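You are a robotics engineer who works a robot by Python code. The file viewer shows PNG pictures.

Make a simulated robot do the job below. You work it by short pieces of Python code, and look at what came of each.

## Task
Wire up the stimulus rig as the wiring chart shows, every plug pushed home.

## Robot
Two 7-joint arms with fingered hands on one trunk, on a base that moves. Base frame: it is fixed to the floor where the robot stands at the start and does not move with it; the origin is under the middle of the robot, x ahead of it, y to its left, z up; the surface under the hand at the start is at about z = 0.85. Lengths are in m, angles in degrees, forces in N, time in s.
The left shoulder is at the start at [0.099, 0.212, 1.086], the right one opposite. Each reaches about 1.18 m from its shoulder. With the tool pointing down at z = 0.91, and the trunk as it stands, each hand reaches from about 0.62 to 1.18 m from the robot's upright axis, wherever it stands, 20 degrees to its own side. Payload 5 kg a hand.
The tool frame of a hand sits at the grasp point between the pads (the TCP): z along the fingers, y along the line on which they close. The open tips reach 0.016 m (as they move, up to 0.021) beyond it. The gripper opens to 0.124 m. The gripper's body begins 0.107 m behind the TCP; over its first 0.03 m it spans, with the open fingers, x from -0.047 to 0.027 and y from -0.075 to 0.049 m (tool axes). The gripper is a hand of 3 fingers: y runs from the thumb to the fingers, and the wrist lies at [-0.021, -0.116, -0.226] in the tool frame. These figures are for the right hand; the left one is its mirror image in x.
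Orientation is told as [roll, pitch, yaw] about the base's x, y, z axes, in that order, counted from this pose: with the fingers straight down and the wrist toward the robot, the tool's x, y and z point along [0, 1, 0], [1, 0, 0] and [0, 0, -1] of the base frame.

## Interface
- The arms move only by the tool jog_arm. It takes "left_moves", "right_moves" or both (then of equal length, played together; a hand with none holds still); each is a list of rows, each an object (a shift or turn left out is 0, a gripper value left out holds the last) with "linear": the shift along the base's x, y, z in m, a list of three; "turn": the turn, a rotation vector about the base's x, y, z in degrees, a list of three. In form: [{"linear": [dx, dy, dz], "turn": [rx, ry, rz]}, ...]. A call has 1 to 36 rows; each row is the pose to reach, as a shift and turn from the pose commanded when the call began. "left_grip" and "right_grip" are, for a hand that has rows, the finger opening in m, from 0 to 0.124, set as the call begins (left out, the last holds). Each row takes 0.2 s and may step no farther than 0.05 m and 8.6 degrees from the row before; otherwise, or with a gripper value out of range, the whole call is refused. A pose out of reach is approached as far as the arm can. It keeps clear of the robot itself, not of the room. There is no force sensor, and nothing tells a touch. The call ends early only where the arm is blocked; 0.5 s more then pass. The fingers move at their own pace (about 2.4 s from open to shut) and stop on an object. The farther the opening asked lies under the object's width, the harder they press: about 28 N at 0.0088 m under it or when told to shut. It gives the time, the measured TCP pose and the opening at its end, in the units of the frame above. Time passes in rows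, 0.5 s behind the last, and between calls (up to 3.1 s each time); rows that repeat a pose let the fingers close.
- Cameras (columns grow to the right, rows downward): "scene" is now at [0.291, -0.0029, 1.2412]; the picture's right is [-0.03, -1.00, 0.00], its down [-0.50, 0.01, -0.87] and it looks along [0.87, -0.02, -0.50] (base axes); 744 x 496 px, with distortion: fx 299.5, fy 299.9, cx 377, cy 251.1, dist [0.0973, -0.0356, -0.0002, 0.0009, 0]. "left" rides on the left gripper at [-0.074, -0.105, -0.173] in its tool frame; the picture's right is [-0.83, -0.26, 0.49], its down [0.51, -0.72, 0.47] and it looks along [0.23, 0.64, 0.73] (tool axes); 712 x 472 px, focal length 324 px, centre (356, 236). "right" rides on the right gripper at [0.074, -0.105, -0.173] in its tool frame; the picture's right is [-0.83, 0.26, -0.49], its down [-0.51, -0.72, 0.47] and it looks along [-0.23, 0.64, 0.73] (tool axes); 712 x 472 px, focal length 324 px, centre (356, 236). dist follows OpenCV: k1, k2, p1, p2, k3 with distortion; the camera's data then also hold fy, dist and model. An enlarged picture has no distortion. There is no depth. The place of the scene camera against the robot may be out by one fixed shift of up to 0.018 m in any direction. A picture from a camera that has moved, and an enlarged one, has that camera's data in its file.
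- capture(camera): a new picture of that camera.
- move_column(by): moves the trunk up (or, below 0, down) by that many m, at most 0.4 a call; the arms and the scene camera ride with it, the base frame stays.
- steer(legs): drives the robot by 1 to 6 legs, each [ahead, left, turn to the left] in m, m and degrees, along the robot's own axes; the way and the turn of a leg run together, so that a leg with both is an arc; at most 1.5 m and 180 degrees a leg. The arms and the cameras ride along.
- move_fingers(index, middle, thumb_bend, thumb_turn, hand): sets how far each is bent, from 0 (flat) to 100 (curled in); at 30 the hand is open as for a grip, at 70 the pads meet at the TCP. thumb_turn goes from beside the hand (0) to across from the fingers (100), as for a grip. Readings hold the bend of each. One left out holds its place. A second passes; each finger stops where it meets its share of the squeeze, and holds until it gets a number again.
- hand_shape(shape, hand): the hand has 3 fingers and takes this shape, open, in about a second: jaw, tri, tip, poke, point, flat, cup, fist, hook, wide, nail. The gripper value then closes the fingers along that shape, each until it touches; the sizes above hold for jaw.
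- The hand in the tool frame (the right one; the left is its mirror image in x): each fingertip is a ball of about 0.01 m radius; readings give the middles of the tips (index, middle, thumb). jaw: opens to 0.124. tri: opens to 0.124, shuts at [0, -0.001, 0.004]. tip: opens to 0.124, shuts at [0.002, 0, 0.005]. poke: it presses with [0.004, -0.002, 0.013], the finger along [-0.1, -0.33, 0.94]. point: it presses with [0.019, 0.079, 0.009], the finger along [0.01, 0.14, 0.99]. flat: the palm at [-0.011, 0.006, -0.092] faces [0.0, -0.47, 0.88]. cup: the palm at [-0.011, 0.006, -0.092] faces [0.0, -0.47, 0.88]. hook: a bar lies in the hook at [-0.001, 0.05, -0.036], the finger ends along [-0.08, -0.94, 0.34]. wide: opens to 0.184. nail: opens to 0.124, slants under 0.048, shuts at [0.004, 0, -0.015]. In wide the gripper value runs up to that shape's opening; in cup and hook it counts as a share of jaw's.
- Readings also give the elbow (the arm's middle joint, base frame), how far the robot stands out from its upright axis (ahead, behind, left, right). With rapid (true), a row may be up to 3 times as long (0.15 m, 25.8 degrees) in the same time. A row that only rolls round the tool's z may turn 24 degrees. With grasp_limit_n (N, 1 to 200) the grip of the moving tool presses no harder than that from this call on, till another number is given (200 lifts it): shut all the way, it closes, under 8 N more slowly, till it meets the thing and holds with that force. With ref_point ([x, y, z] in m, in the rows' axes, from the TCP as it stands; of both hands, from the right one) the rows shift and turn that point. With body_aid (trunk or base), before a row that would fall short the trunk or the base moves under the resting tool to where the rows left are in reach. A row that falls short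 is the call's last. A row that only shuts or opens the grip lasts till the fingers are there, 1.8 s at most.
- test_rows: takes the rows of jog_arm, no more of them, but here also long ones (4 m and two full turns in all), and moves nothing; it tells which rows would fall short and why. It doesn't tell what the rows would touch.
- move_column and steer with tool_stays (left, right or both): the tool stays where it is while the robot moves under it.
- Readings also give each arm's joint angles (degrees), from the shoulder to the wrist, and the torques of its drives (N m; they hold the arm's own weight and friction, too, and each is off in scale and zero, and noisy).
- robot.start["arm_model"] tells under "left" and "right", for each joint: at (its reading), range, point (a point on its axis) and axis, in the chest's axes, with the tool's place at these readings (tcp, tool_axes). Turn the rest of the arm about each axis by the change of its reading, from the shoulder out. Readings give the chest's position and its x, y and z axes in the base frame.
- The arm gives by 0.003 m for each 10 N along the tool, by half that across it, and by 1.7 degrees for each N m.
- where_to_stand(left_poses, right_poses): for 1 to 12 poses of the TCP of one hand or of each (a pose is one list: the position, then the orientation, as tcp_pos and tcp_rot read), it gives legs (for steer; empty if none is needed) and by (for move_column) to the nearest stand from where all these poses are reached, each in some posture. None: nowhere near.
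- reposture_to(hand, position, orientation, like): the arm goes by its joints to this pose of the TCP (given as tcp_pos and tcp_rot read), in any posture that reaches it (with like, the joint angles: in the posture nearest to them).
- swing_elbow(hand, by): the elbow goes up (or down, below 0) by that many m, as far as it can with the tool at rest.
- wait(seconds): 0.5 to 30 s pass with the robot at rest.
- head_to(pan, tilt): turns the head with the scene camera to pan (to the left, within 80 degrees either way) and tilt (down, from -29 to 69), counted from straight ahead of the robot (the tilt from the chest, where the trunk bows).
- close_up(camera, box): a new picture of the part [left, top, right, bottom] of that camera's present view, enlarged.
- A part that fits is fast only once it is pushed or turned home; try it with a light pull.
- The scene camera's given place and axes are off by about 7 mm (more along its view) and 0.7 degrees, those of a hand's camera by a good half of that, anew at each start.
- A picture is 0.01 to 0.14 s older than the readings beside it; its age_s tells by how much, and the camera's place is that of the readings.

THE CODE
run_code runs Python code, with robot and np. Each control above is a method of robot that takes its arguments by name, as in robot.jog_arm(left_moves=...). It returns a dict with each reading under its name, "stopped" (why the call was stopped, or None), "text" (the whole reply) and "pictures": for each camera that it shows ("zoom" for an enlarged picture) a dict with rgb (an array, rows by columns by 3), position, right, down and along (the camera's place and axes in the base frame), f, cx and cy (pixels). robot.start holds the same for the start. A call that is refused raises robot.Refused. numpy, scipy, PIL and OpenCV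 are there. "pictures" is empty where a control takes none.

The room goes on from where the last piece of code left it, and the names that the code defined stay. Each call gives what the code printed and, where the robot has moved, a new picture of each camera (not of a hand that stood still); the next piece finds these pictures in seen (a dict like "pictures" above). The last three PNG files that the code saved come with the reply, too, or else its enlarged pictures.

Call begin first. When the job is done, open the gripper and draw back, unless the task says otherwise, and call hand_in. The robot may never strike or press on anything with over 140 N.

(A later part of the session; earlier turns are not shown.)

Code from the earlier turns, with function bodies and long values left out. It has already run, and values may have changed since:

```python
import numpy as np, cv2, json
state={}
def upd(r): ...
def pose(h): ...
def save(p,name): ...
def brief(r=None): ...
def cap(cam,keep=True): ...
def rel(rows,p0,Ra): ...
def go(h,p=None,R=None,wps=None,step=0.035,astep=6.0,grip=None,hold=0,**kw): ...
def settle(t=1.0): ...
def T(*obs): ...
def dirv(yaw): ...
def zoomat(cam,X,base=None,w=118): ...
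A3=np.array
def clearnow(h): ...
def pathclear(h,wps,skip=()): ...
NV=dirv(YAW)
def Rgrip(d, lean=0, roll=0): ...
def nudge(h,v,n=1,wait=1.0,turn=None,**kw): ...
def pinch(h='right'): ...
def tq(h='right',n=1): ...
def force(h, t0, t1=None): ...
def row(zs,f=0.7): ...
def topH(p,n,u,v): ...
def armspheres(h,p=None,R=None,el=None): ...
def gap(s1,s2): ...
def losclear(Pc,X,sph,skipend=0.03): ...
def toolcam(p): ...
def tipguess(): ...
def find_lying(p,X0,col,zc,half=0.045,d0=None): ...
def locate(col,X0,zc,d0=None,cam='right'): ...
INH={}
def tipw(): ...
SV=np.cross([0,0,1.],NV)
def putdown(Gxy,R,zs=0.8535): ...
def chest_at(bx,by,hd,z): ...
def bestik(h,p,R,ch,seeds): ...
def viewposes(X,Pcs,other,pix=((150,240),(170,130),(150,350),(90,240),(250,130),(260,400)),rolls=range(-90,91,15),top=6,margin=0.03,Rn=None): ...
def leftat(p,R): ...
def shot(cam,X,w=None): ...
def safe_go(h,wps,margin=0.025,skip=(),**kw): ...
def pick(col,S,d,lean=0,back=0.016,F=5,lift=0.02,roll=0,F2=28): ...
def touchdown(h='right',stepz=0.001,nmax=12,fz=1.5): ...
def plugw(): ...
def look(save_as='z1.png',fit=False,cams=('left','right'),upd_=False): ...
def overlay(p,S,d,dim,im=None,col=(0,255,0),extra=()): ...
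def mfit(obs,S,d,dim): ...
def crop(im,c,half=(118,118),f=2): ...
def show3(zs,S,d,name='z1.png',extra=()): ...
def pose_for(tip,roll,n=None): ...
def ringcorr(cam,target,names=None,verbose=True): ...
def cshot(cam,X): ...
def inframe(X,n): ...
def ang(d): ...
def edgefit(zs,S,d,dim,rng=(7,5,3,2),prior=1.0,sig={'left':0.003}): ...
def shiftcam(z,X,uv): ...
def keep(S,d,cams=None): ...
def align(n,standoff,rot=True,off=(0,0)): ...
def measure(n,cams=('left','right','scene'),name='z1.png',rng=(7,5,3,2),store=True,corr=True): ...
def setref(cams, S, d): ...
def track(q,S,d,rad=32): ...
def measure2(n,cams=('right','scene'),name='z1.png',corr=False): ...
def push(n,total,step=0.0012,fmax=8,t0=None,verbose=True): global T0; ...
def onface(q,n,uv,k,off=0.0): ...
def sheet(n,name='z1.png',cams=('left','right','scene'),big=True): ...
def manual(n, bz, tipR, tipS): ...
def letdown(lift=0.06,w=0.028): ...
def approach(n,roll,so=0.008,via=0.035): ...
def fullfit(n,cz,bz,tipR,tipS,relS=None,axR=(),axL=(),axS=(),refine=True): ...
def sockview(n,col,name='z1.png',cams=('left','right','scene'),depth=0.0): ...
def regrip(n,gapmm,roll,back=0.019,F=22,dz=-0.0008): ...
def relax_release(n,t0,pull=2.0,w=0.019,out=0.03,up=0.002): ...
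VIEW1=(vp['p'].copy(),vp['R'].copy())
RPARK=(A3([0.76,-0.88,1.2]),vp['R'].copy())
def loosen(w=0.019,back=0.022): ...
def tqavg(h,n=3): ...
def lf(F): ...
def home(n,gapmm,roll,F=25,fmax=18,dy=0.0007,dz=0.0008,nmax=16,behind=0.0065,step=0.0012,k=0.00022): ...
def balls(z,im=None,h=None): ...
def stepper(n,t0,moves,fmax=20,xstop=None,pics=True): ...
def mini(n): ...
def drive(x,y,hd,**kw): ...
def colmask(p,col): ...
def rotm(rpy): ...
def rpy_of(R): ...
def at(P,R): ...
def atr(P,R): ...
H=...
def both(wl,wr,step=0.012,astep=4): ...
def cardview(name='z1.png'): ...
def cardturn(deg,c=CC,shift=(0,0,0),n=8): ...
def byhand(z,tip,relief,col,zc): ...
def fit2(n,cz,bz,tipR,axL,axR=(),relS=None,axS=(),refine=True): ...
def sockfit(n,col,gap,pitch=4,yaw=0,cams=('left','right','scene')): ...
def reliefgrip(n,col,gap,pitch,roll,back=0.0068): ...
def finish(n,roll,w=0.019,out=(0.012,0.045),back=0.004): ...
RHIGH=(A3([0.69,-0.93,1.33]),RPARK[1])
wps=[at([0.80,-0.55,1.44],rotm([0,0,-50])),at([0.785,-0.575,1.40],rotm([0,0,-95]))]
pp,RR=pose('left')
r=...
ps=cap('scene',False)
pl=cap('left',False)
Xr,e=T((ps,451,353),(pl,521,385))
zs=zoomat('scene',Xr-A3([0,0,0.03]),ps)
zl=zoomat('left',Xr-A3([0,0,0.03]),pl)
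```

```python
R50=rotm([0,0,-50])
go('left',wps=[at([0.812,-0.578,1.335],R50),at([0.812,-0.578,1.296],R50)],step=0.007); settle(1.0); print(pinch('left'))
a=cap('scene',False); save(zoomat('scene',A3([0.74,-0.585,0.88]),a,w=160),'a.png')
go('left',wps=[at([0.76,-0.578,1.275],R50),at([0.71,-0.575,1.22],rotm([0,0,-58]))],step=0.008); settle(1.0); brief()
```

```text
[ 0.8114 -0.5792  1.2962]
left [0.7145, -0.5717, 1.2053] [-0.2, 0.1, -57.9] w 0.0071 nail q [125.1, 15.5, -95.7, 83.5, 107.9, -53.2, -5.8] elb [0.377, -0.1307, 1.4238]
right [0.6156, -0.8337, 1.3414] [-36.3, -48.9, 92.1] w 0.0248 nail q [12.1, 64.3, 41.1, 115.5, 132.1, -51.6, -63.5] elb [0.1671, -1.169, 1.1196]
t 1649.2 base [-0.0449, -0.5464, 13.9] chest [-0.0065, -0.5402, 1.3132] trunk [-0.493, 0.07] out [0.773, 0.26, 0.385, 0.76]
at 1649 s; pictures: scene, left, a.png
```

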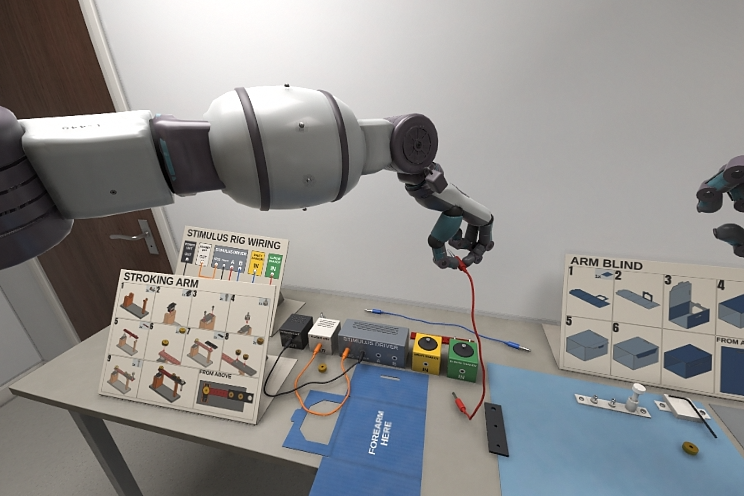

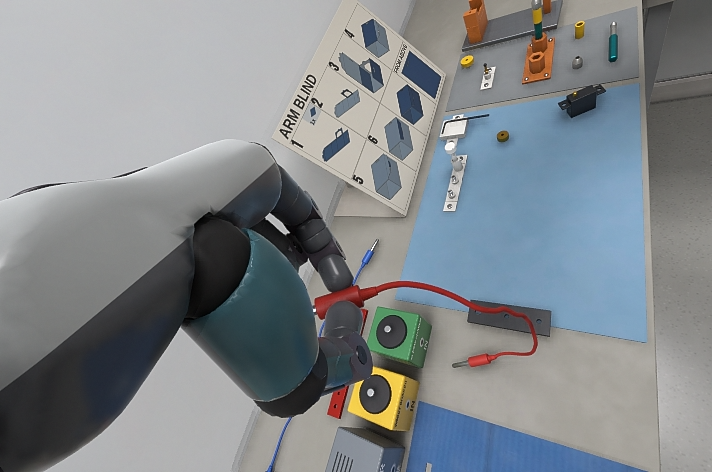

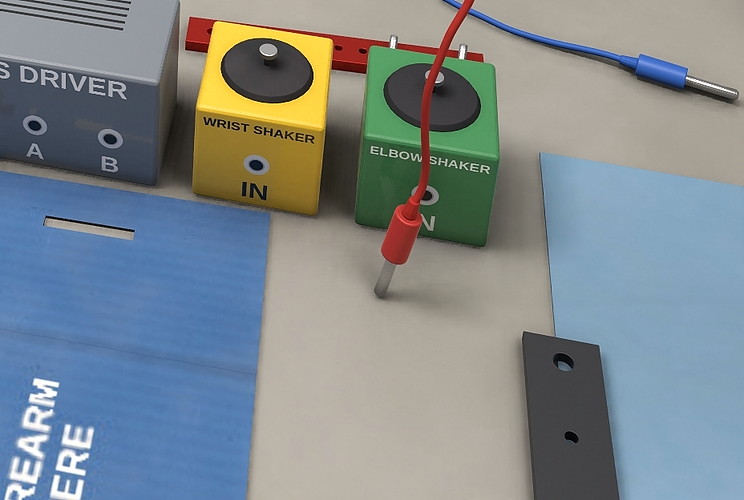

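```python
wps=[at([0.675,-0.52,1.16],rotm([0,0,-70])),at([0.67,-0.46,1.08],rotm([0,0,-85])),at([0.69,-0.43,1.0],rotm([0,0,-92]))]
safe_go('left',wps,step=0.009,astep=3); settle(1.0); brief()
```

```text
left [0.6951, -0.4333, 0.9848] [0.2, 0.1, -91.9] w 0.0071 nail q [104.7, 23.8, -92.0, 77.1, 117.5, -63.6, -61.5] elb [0.3589, -0.0674, 1.2555]
right [0.6157, -0.8336, 1.3414] [-36.3, -48.9, 92.1] w 0.0248 nail q [12.2, 64.4, 41.3, 115.6, 132.1, -51.6, -63.4] elb [0.1698, -1.1699, 1.1143]
t 1657.2 base [-0.0449, -0.5464, 13.9] chest [-0.0059, -0.5401, 1.312] trunk [-0.493, 0.07] out [0.86, 0.26, 0.454, 0.761]
at 1657 s; pictures: scene, left
```

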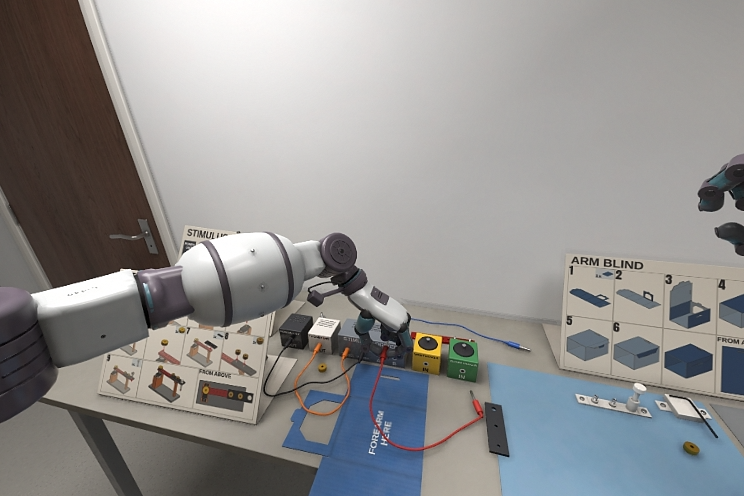

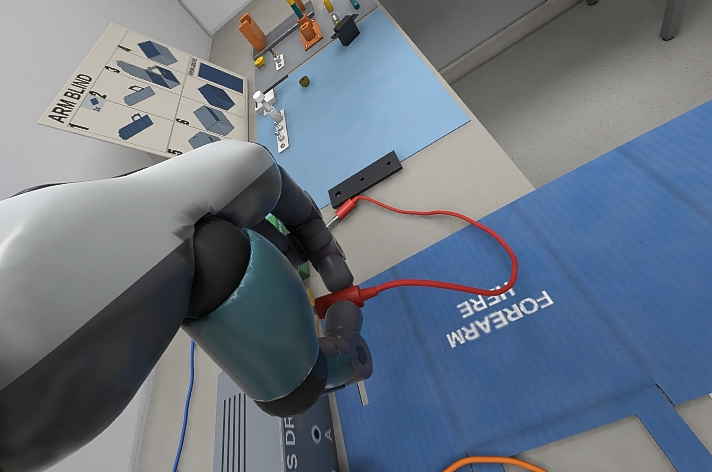

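```python
R100=rotm([0,0,-102])
wps=[at([0.715,-0.42,0.93],rotm([0,0,-98])),at([0.73,-0.42,0.873],R100)]
print(pathclear('left',wps,skip=('table',)))
go('left',wps=wps,step=0.007,astep=3); settle(1.0); print(clearnow('left'),state['left_joint angles'])
letdown(lift=0.08,w=0.026); brief(); cardview()
```

```text
(0.036, 'boxes', 7, [0.735, -0.423, 0.858])
{'table': (0.013, 0), 'boxes': (0.035, 7), 'stroke': (0.058, 17)} [95.3, 14.0, -90.8, 55.1, 118.3, -70.6, -84.4]
touch at [ 0.7292 -0.4208  0.8692] [1.  0.2 1.9]
left [0.7366, -0.4222, 0.9324] [0.1, -0.2, -102.4] w 0.0263 nail q [100.5, 16.0, -90.4, 59.8, 120.0, -73.0, -80.3] elb [0.3869, -0.1257, 1.2224]
right [0.6156, -0.8336, 1.3414] [-36.3, -48.9, 92.1] w 0.0248 nail q [12.1, 64.3, 41.2, 115.5, 132.1, -51.6, -63.4] elb [0.1721, -1.1677, 1.1152]
t 1669.4 base [-0.0449, -0.5464, 13.9] chest [-0.0067, -0.5402, 1.3118] trunk [-0.493, 0.07] out [0.919, 0.26, 0.39, 0.761]
at 1669 s; pictures: scene, left, z1.png
```

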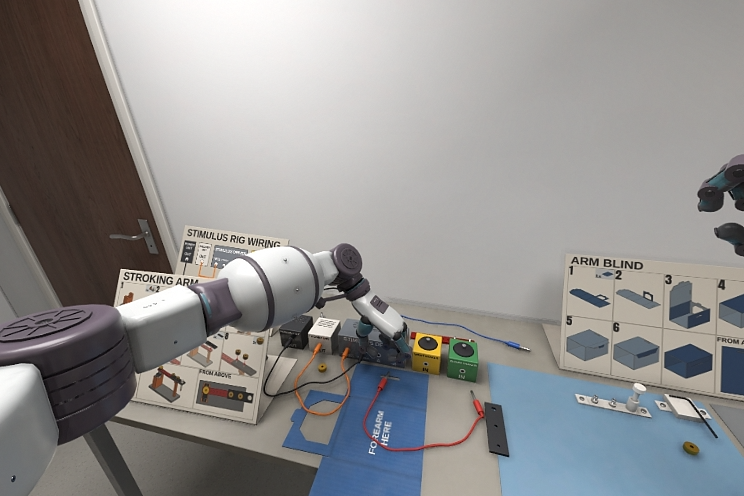

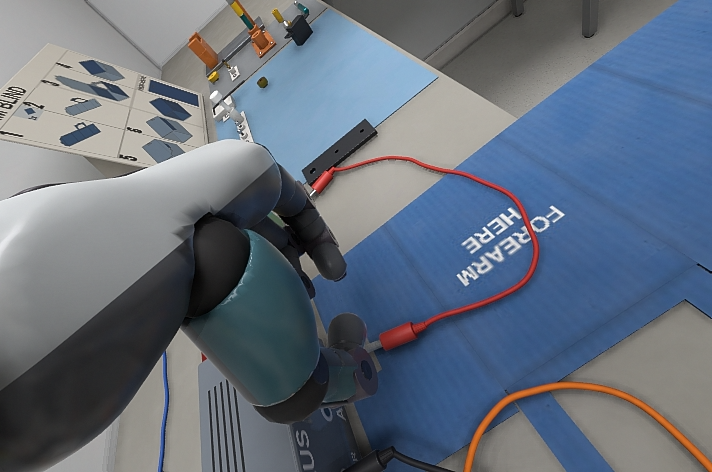

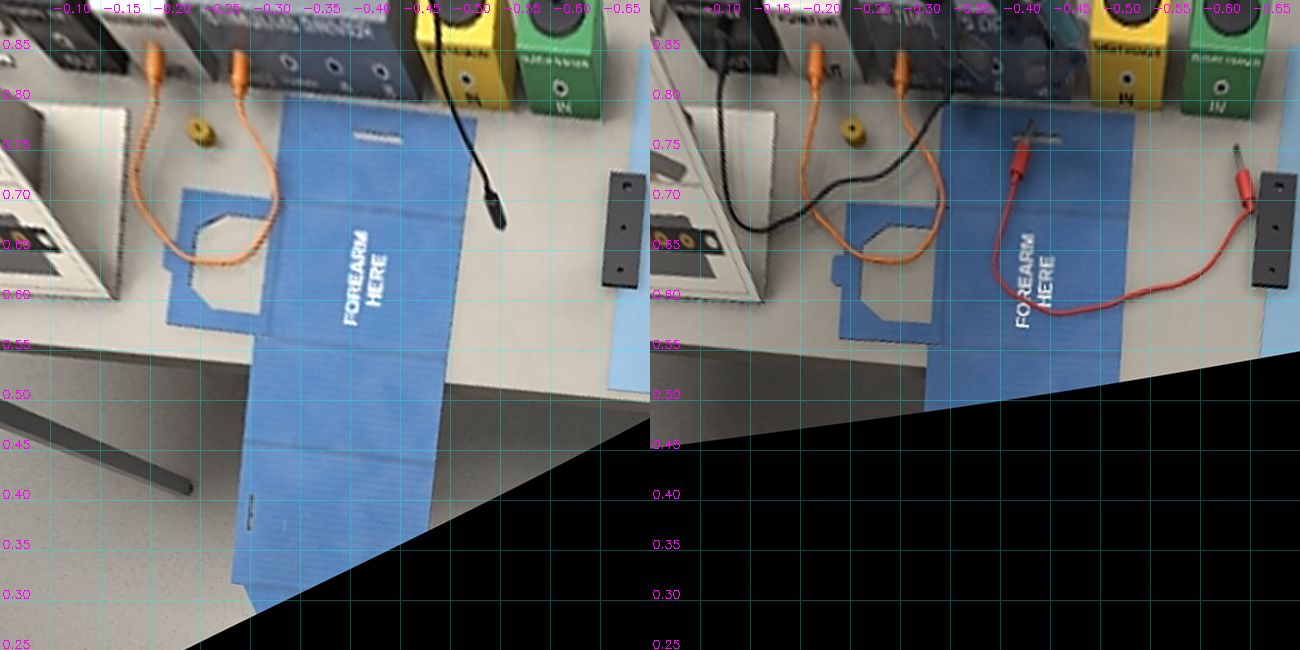

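```python
safe_go('left',[at([0.72,-0.42,1.03],rotm([0,0,-80])),at([0.70,-0.33,1.12],rotm([0,0,0]))],step=0.025,astep=7,margin=0.02); brief()
drive(-0.045,-0.807,13.9); drive(0.0,-0.807,15.2); upd(robot.head_to(pan=12,tilt=38)); settle(1.0)
Xp=A3([0.735,-0.417,0.858]); d0=dirv(-12); Rg=Rgrip(d0)
wps=[at([0.71,-0.45,1.02],rotm([0,0,50])),at(Xp-d0*0.022+A3([0,0,0.07]),Rg)]
safe_go('left',wps,step=0.025,skip=('table',)); settle(1.5); brief()
z=zoomat('left',Xp+d0*0.01,w=140); save(z,'z0.png')
```

```text
left [0.6984, -0.3278, 1.1072] [-0.1, 0.0, 0.1] w 0.0263 nail q [128.5, 35.3, -110.2, 104.0, 68.5, -57.0, 64.4] elb [0.2815, 0.0073, 1.4218]
right [0.6159, -0.8333, 1.3413] [-36.3, -48.9, 92.0] w 0.0248 nail q [12.0, 64.2, 41.0, 115.5, 132.0, -51.6, -63.5] elb [0.1679, -1.1713, 1.1172]
t 1673.2 base [-0.0449, -0.5464, 13.9] chest [-0.0076, -0.5411, 1.3133] trunk [-0.493, 0.07] out [0.843, 0.26, 0.548, 0.76]
left [0.7012, -0.5932, 1.1072] [0.0, 0.1, -0.2] w 0.0263 nail q [128.5, 35.3, -110.3, 103.9, 68.5, -57.0, 64.3] elb [0.2826, -0.2595, 1.4221]
right [0.6163, -1.0999, 1.3418] [-36.3, -48.9, 91.9] w 0.0248 nail q [12.0, 64.2, 41.0, 115.5, 132.1, -51.6, -63.6] elb [0.1712, -1.4364, 1.1188]
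t 1676.2 base [-0.0392, -0.815, 13.7] chest [-0.0049, -0.8039, 1.3126] trunk [-0.494, 0.069] out [0.843, 0.26, 0.549, 0.759]
left [0.7341, -0.567, 1.1065] [0.1, 0.1, 1.3] w 0.0263 nail q [128.5, 35.3, -110.3, 104.0, 68.4, -57.0, 64.4] elb [0.3069, -0.2461, 1.4211]
right [0.6635, -1.0737, 1.342] [-36.2, -48.9, 93.2] w 0.0248 nail q [12.0, 64.2, 41.0, 115.5, 132.0, -51.6, -63.5] elb [0.2215, -1.4206, 1.1186]
t 1678.1 base [0.0032, -0.8031, 15.5] chest [0.0346, -0.7968, 1.3129] trunk [-0.494, 0.069] out [0.843, 0.26, 0.548, 0.76]
left [0.7101, -0.4127, 0.913] [-0.1, 0.1, 78.1] w 0.0263 nail q [114.2, 30.8, -116.0, 91.7, 62.2, -87.9, 129.6] elb [0.349, -0.2658, 1.3212]
right [0.6633, -1.0747, 1.3421] [-36.4, -48.8, 93.4] w 0.0248 nail q [12.1, 64.3, 41.1, 115.5, 132.1, -51.6, -63.5] elb [0.224, -1.4239, 1.116]
t 1685.0 base [0.0033, -0.8032, 15.5] chest [0.0335, -0.7963, 1.3127] trunk [-0.494, 0.069] out [0.836, 0.26, 0.523, 0.76]
at 1685 s; pictures: scene, right, left, z0.png
```

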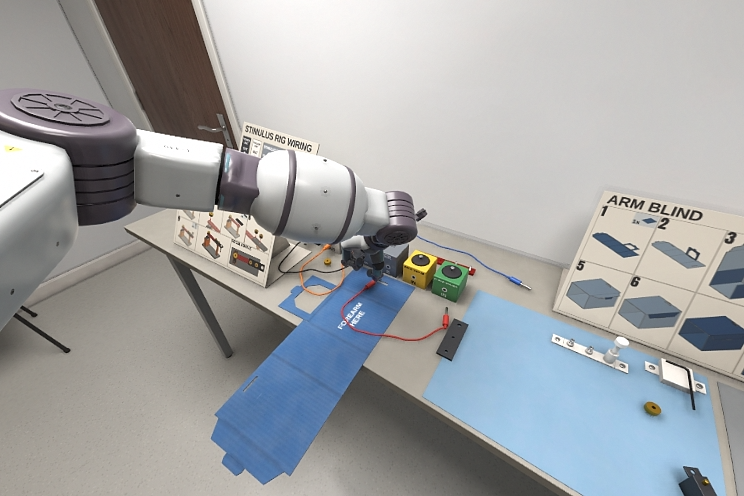

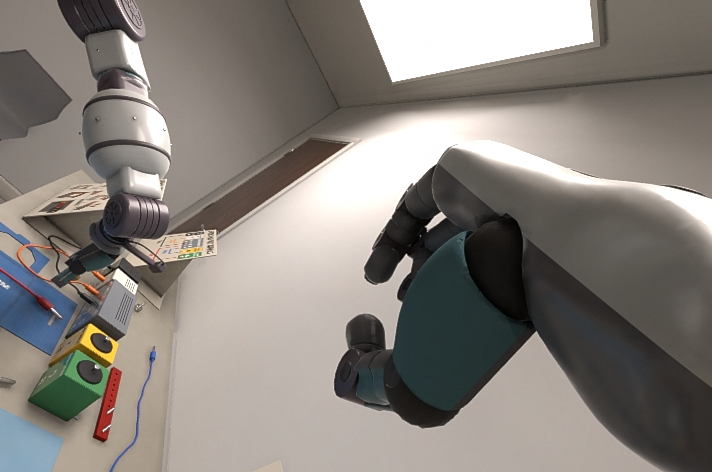

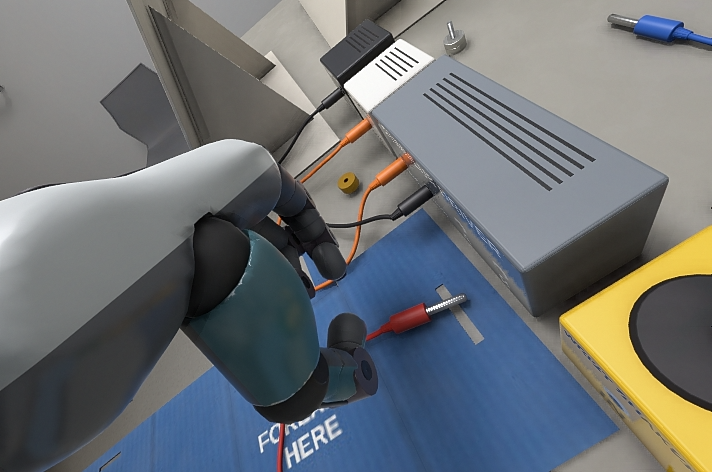

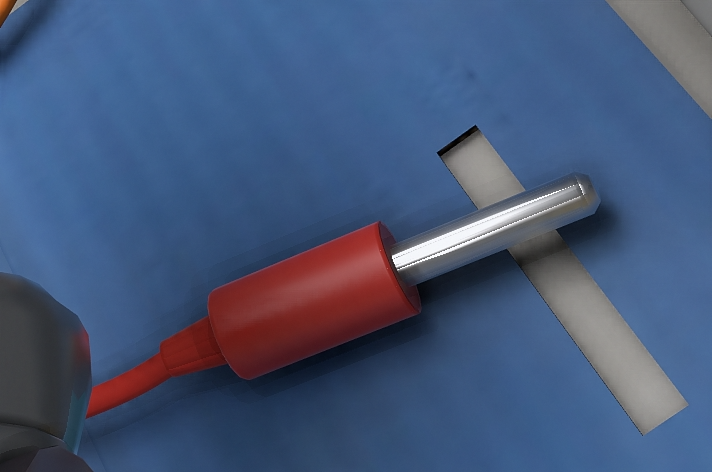

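```python
zc=0.850+0.0015+0.0066
S_,d_,ov=byhand(z,(595,190),(165,359),'red',zc); save(ov,'z0.png')
safe_go('right',[RHIGH,RPARK,(VIEW1[0]+A3([0.0,-0.16,0]),VIEW1[1])],step=0.03); settle(1.5); brief(); print(clearnow('right'),gap(armspheres('left'),armspheres('right')))
ringcorr('right','A'); ringcorr('scene','A'); 
```

```text
len 0.0675 want 0.0675 [ 0.7467 -0.4267  0.8581] yaw -17.5
left [0.7105, -0.4124, 0.9128] [-0.1, 0.1, 78.1] w 0.0263 nail q [113.9, 30.7, -116.1, 91.5, 62.2, -87.7, 129.5] elb [0.349, -0.2658, 1.3212]
right [0.8237, -0.7333, 1.0354] [-36.3, -49.3, 93.5] w 0.0248 nail q [48.3, 41.8, -28.2, 98.2, 115.2, -25.1, -85.4] elb [0.3821, -1.239, 0.9986]
t 1690.8 base [0.0033, -0.8032, 15.5] chest [0.0327, -0.7962, 1.3144] trunk [-0.494, 0.069] out [0.836, 0.26, 0.522, 0.614]
{'clutter': (0.043, 19), 'table': (0.074, 23), 'boxes': (0.131, 1)} 0.15265352911409705
right corr mm [ 0.91 -0.63 -1.03] {'B': [-0.9, 0.6, 1.0], 'wrist': [-0.9, 0.7, 1.1]}
scene corr mm [-0.05  0.09 -0.01] {'B': [0.0, -0.1, -0.0], 'wrist': [0.1, 0.0, 0.1]}
at 1691 s; pictures: scene, right, z0.png
```

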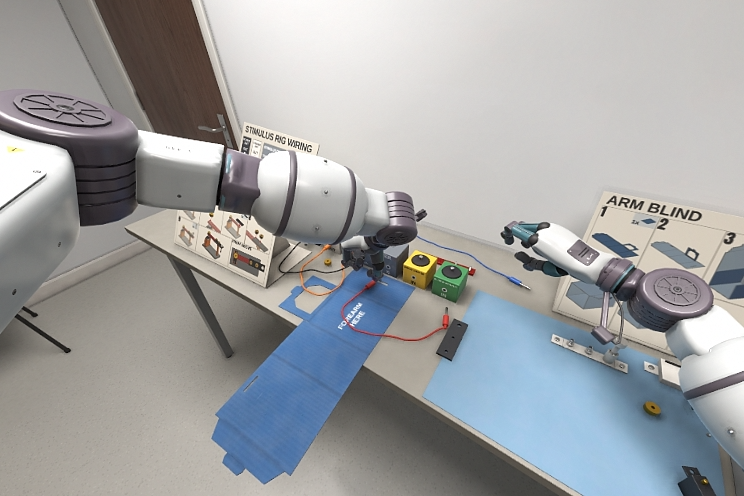

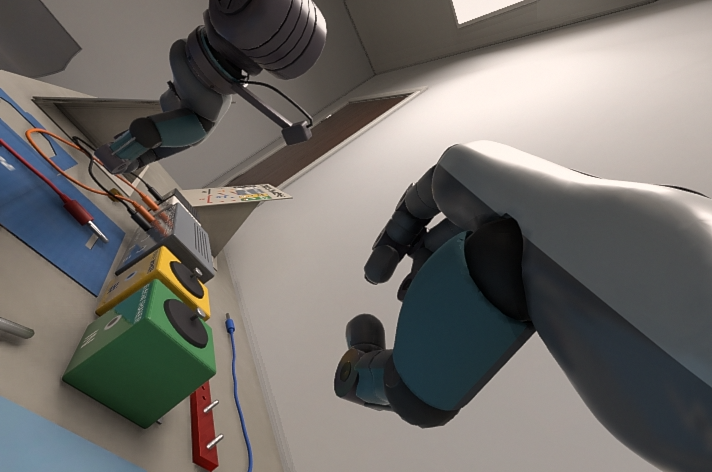

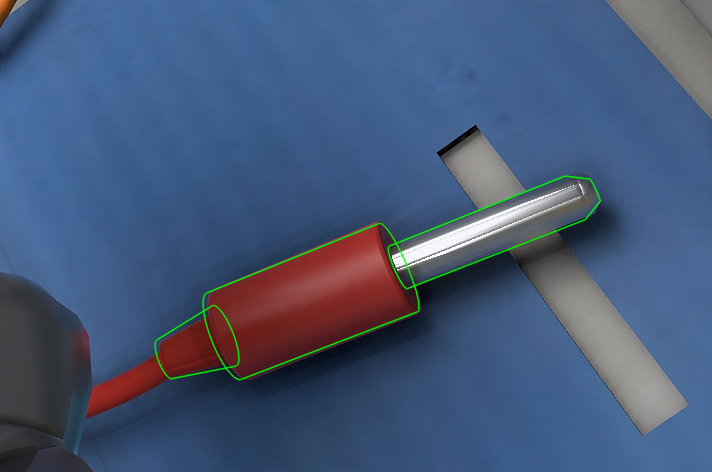

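```python
upd(robot.swing_elbow(hand='right',by=0.07)); print(clearnow('right'))
pick('red',S_,d_,back=0.017,F=5,F2=None,lift=0.021,roll=0)
INH['s']=INH['s']+A3([-0.001,0,0.0005])
assert state['left_grip_width']>0.005
approach('A',19,so=0.009,via=0.02)
cz,bz=sheet('A'); print(state['left_elbow'])
```

```text
{'clutter': (0.073, 14), 'boxes': (0.131, 1), 'blind': (0.139, 2)}
touch at [ 0.7301 -0.4214  0.8626] [ 0.8 -0.7  4.4]
width 0.0083 in hand [-0.02   -0.0017 -0.012 ] [-1.      0.0049  0.007 ]
(0.038, 'boxes', 4, [0.745, -0.389, 0.87])
[109.0, 19.5, -121.8, 78.7, 53.5, -97.3, 137.1] 0.0084 {'table': (0.014, 2), 'boxes': (0.038, 4), 'stroke': (0.195, 4)} 0.11
{'right': array([ 0.0008, -0.0006, -0.001 ]), 'scene': array([-0.0001, -0.    , -0.0001]), 'left': array([-0.0013, -0.0002, -0.    ])}
[0.4038, -0.339, 1.2752]
at 1710 s; pictures: scene, left, z1.png
```

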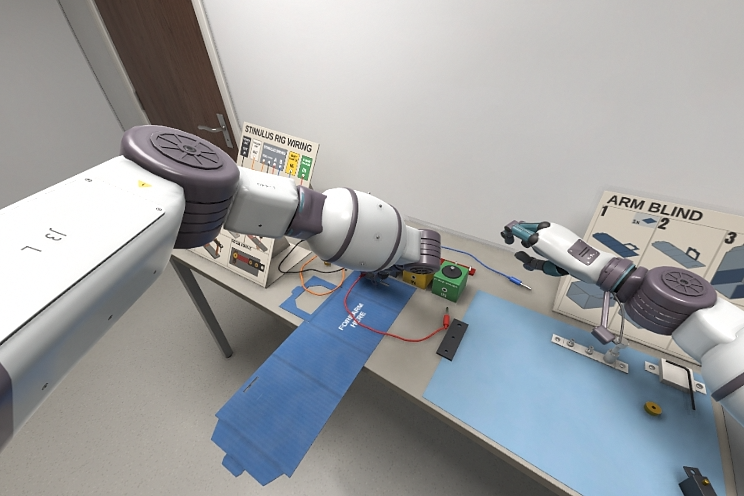

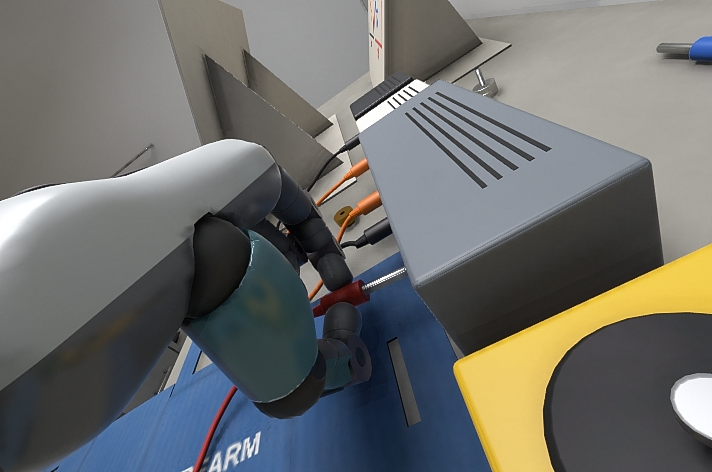

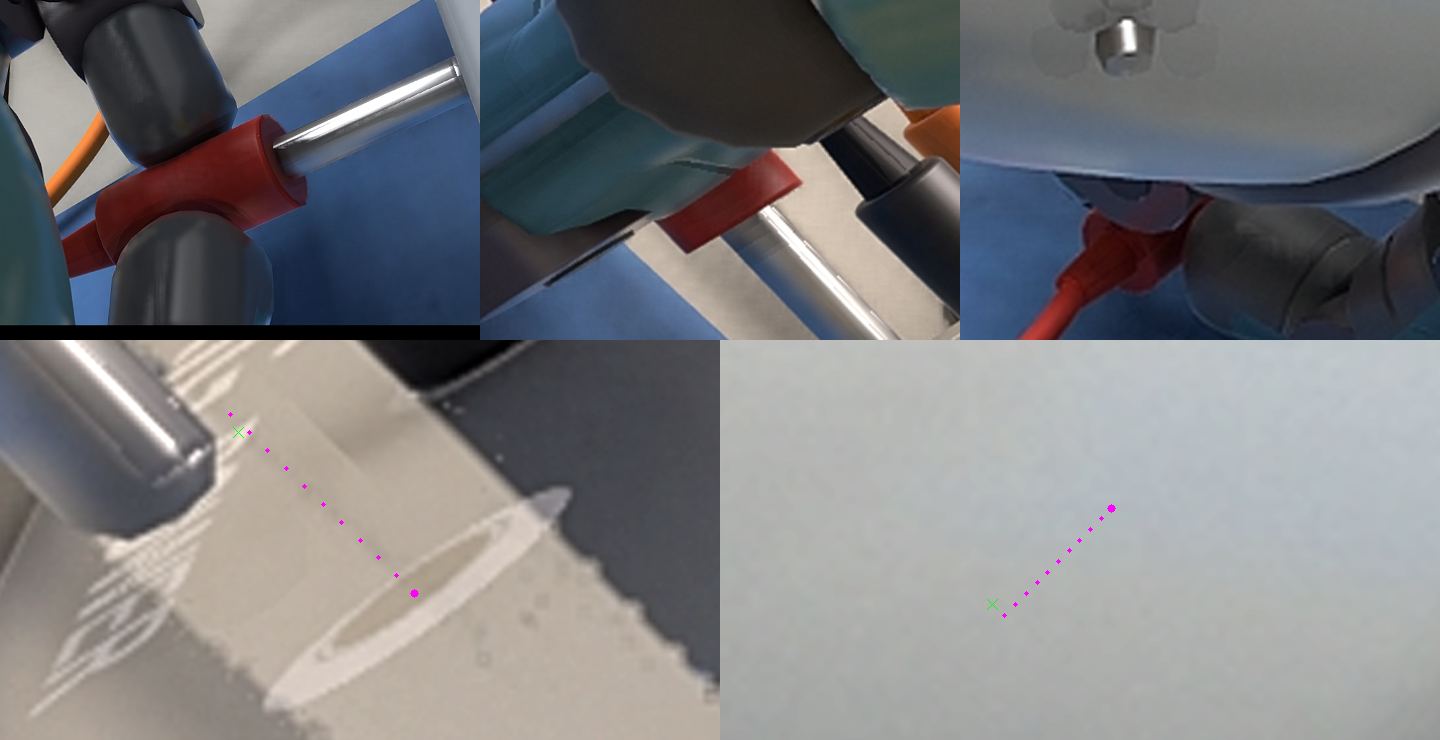

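```python
upd(robot.swing_elbow(hand='left',by=0.09)); settle(1.5); brief()
ringcorr('right','A',verbose=True); ringcorr('scene','A',verbose=True)
cz,bz=sheet('A')
```

```text
left [0.7461, -0.3888, 0.8681] [-0.3, -19.0, 84.4] w 0.0084 nail q [121.0, 8.1, -146.2, 78.7, 73.8, -81.5, 144.9] elb [0.4408, -0.4173, 1.3629]
right [0.8224, -0.7336, 1.0359] [-36.3, -49.3, 93.5] w 0.0248 nail q [58.1, 50.7, -45.7, 98.4, 145.6, -15.7, -107.4] elb [0.4125, -1.281, 1.0654]
t 1713.1 base [0.0033, -0.8032, 15.5] chest [0.0345, -0.7963, 1.3128] trunk [-0.494, 0.069] out [0.861, 0.26, 0.347, 0.662]
right corr mm [ 0.86 -0.6  -0.97] {'B': [-0.9, 0.6, 0.9], 'wrist': [-0.8, 0.7, 1.0]}
scene corr mm [ 2.35 -0.91  1.94] {'A': [-2.7, 1.1, -2.3], 'wrist': [0.0, -0.0, 0.0]}
at 1713 s; pictures: scene, z1.png
```

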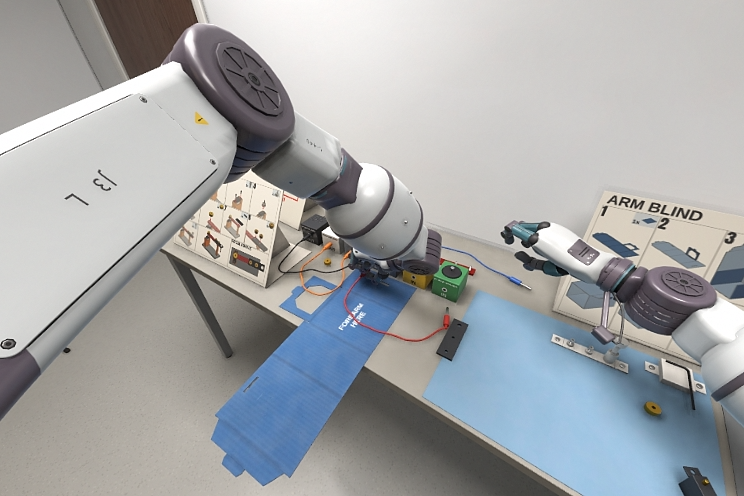

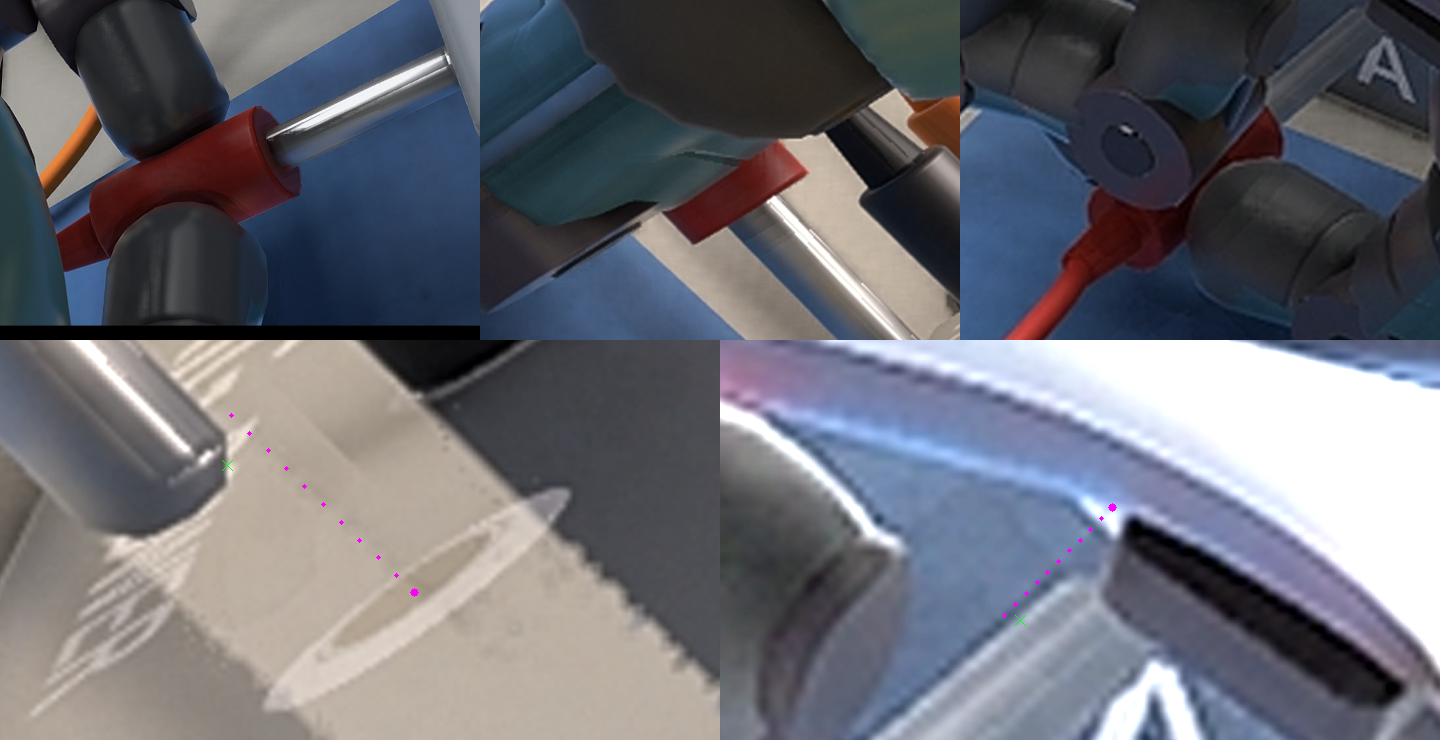

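```python
ringcorr('scene','A',names=['wrist','elbow'],verbose=True)
cz,bz=sheet('A')
```

```text
scene corr mm [-0.04  0.01 -0.04] {'wrist': [0.0, 0.0, 0.0], 'elbow': [0.1, -0.0, 0.1]}
at 1713 s; pictures: z1.png
```

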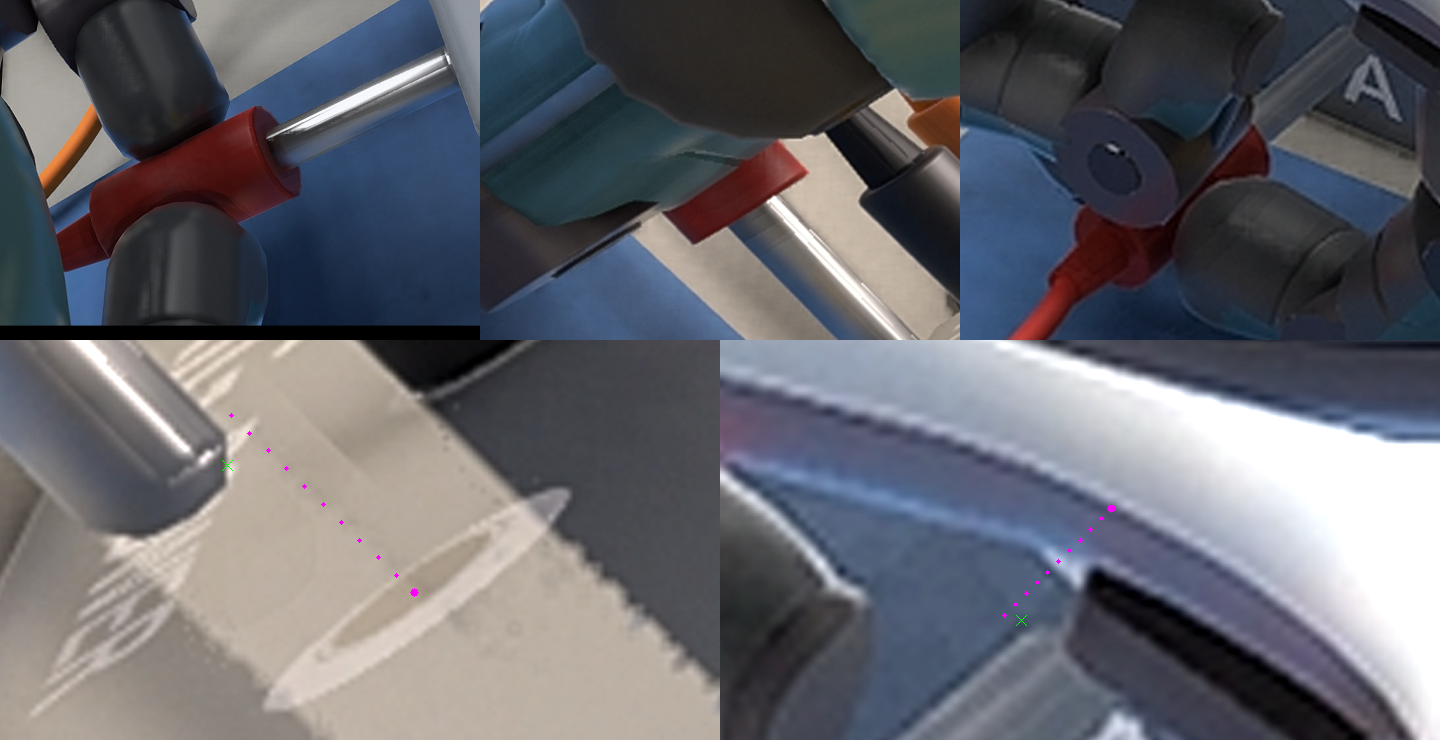

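```python
fit2('A',cz,bz,(182,508),[(277,150),(450,75),(100,217)],axR=[(751,216),(878,330)],relS=(1063,288),axS=[(1275,110),(1345,52)])
```

```text
res [-0.05  0.07 -0.1   0.25 -1.73  1.24 -0.75 -0.97 -0.06  0.11 -0.09]
manual [-8.61 -4.24 -2.83] [-5.4 -1.3]
refined [-8.46 -3.67 -3.02] [-4.5 -1.3]
at 1713 s; pictures: z0.png
```

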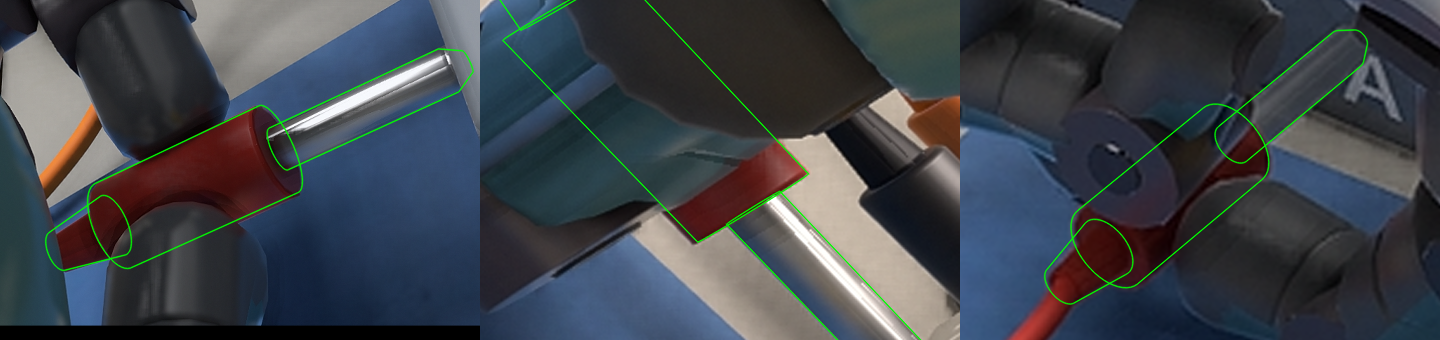

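```python
align('A',0.003); print(clearnow('left'),state['left_grip_width'],state['left_joint angles'])
cz,bz=sheet('A'); print(inframe(tipw(),'A'),ang(plugw()[1]))
```

```text
{'table': (0.015, 2), 'boxes': (0.03, 7), 'stroke': (0.196, 4)} 0.0083 [117.1, 10.6, -139.0, 75.3, 70.9, -88.0, 144.7]
[-2.67  0.63  0.64] [ 0.2 -0.1]
at 1716 s; pictures: scene, left, z1.png
```

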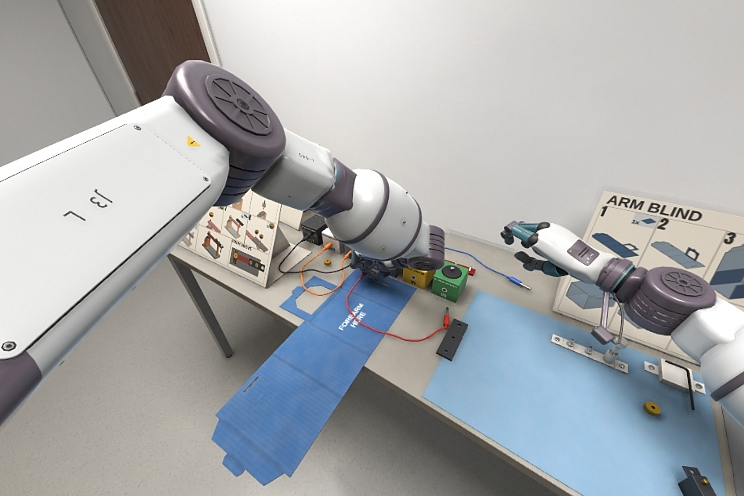

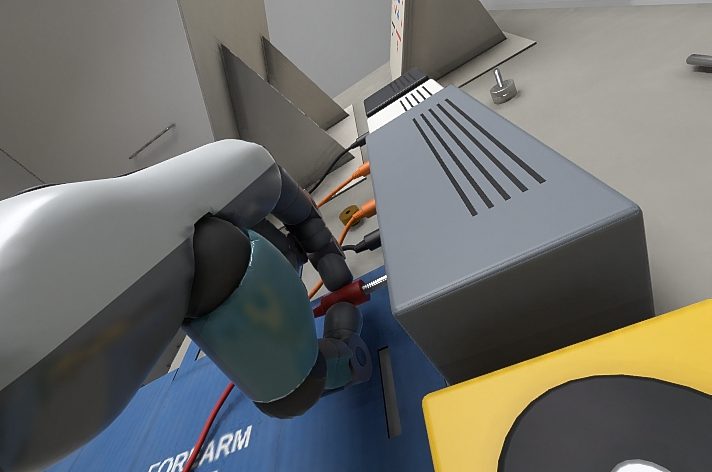

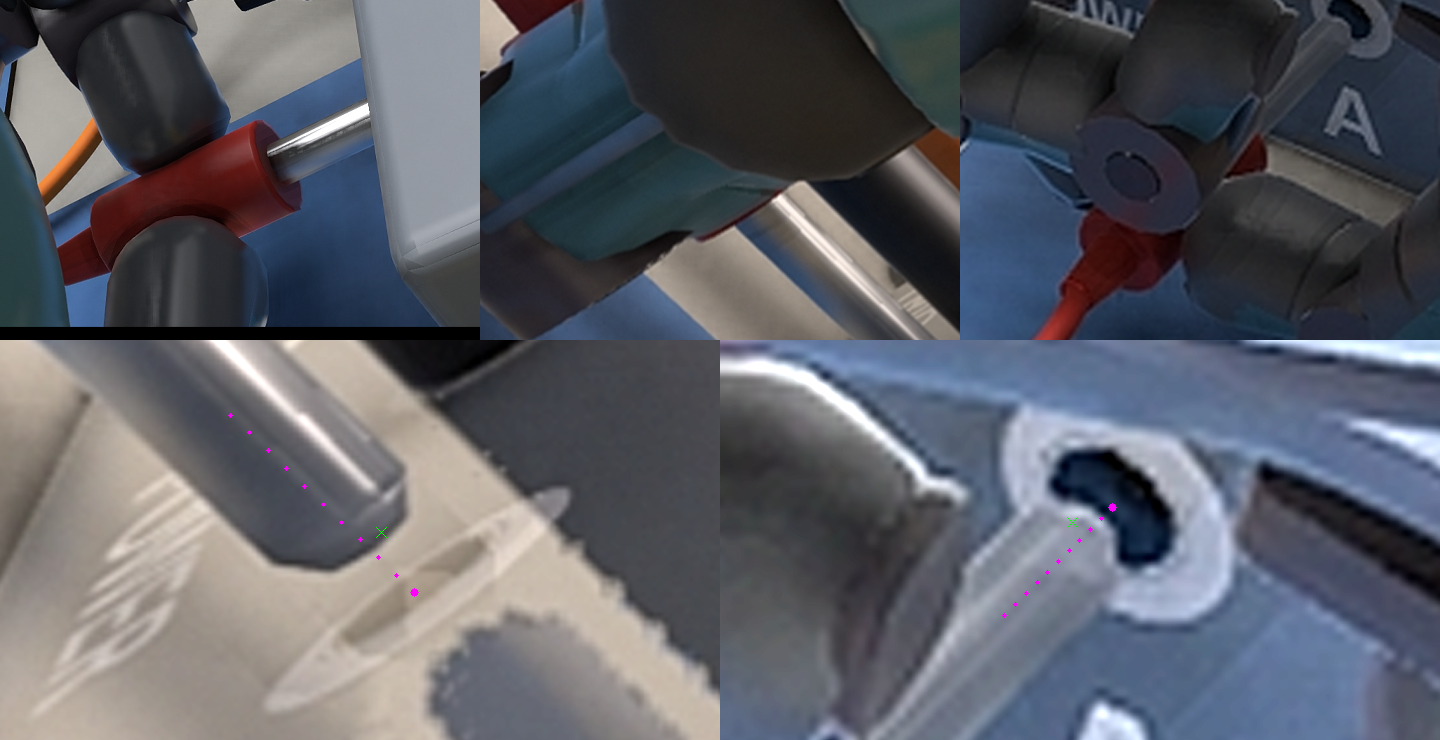

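```python
manual('A',bz,(366,543),(1083,533))
def feed(n,steps,fmax=3.5,t0=None,ref=(0,0),gain=0.35):
    global T0
    if t0 is None: T0=t0=tq(H)
    for i,st in enumerate(steps):
        e=inframe(tipw(),n); c=np.clip(-gain*(e[1:]-A3(ref))/1000,-0.0005,0.0005) if i else (0,0)
        nudge(H,NV*st/1000+SV*c[0]+A3([0,0,c[1]]),wait=0.5); Fl=lf(force(H,t0))
        print(i,'tip',inframe(tipw(),n),'F',Fl,state[H+'_grip_width'])
        if -Fl[0]>fmax: break
feed('A',[1.5,1.5,1.5,2,2,2],ref=(0.2,0.2))
cz,bz=sheet('A')
```

```text
tip [-2.69  0.01  0.13] miss [0.07 0.07] s [-0.0209 -0.0041 -0.0109]
0 tip [-2.16 -0.95  0.11] F [ 0.1  3.  -2. ] 0.0084
1 tip [0.71 0.16 1.25] F [ 0.8  3.6 -1.9] 0.0083
2 tip [1.48 0.29 0.31] F [-0.1  2.7 -2.3] 0.0083
3 tip [3.48 0.2  1.13] F [ 0.1  3.7 -2. ] 0.0083
4 tip [6.18 0.58 0.35] F [ 0.2  4.8 -4.1] 0.0084
5 tip [ 8.31 -0.58 -0.77] F [ 0.3  3.6 -3. ] 0.0084
at 1723 s; pictures: scene, left, z1.png
```

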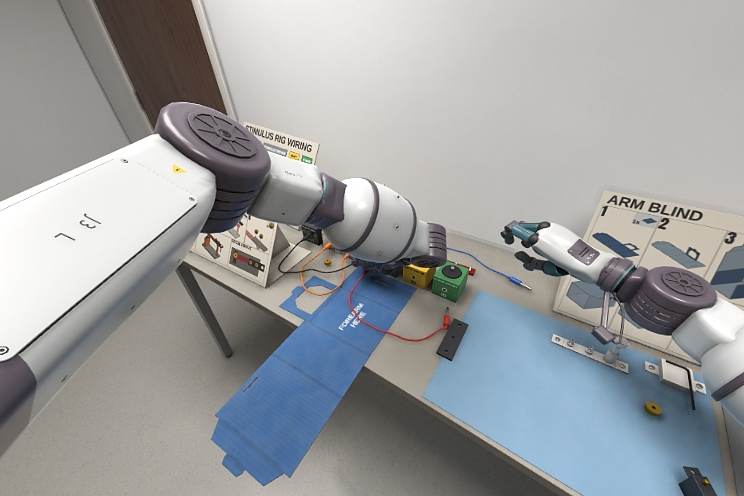

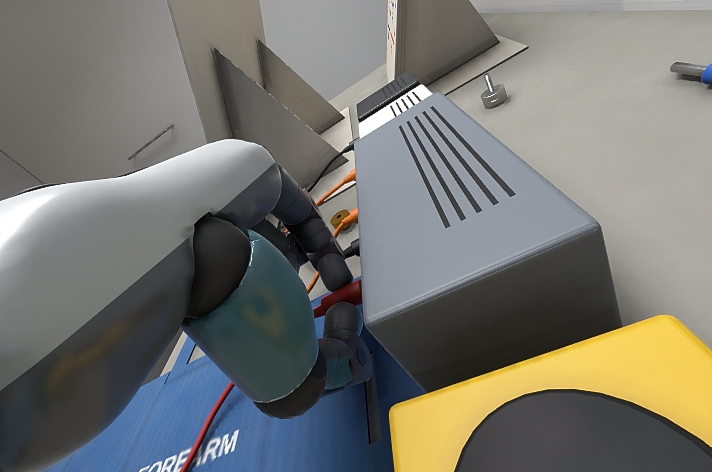

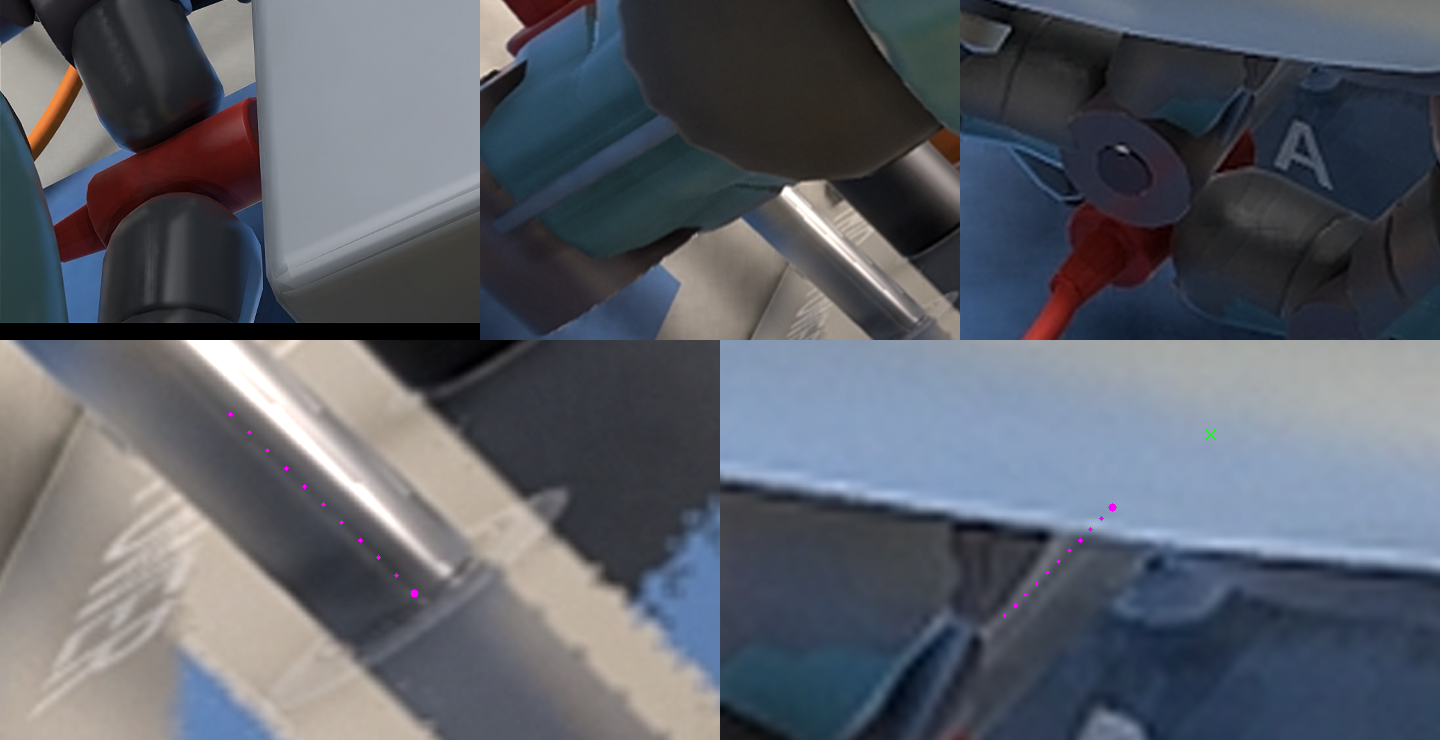

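```python
feed('A',[2.5,2.5,2.5,2.5,2,1.5,1.2,1.2,1.2],ref=(0.2,0.2),fmax=2.8); print(clearnow('left'),inframe(pinch(H),'A'))
cz,bz=sheet('A')
```

```text
0 tip [ 9.18 -0.49 -0.67] F [-0.6 -0.4  0.1] 0.0083
1 tip [11.72  0.35 -0.17] F [-2.8 -1.  -0.2] 0.0083
2 tip [14.17  0.96  0.01] F [-3.2  0.   0.6] 0.0083
{'boxes': (0.015, 7), 'table': (0.015, 2), 'stroke': (0.204, 4)} [-32.17  -0.13   5.44]
at 1726 s; pictures: scene, left, z1.png
```

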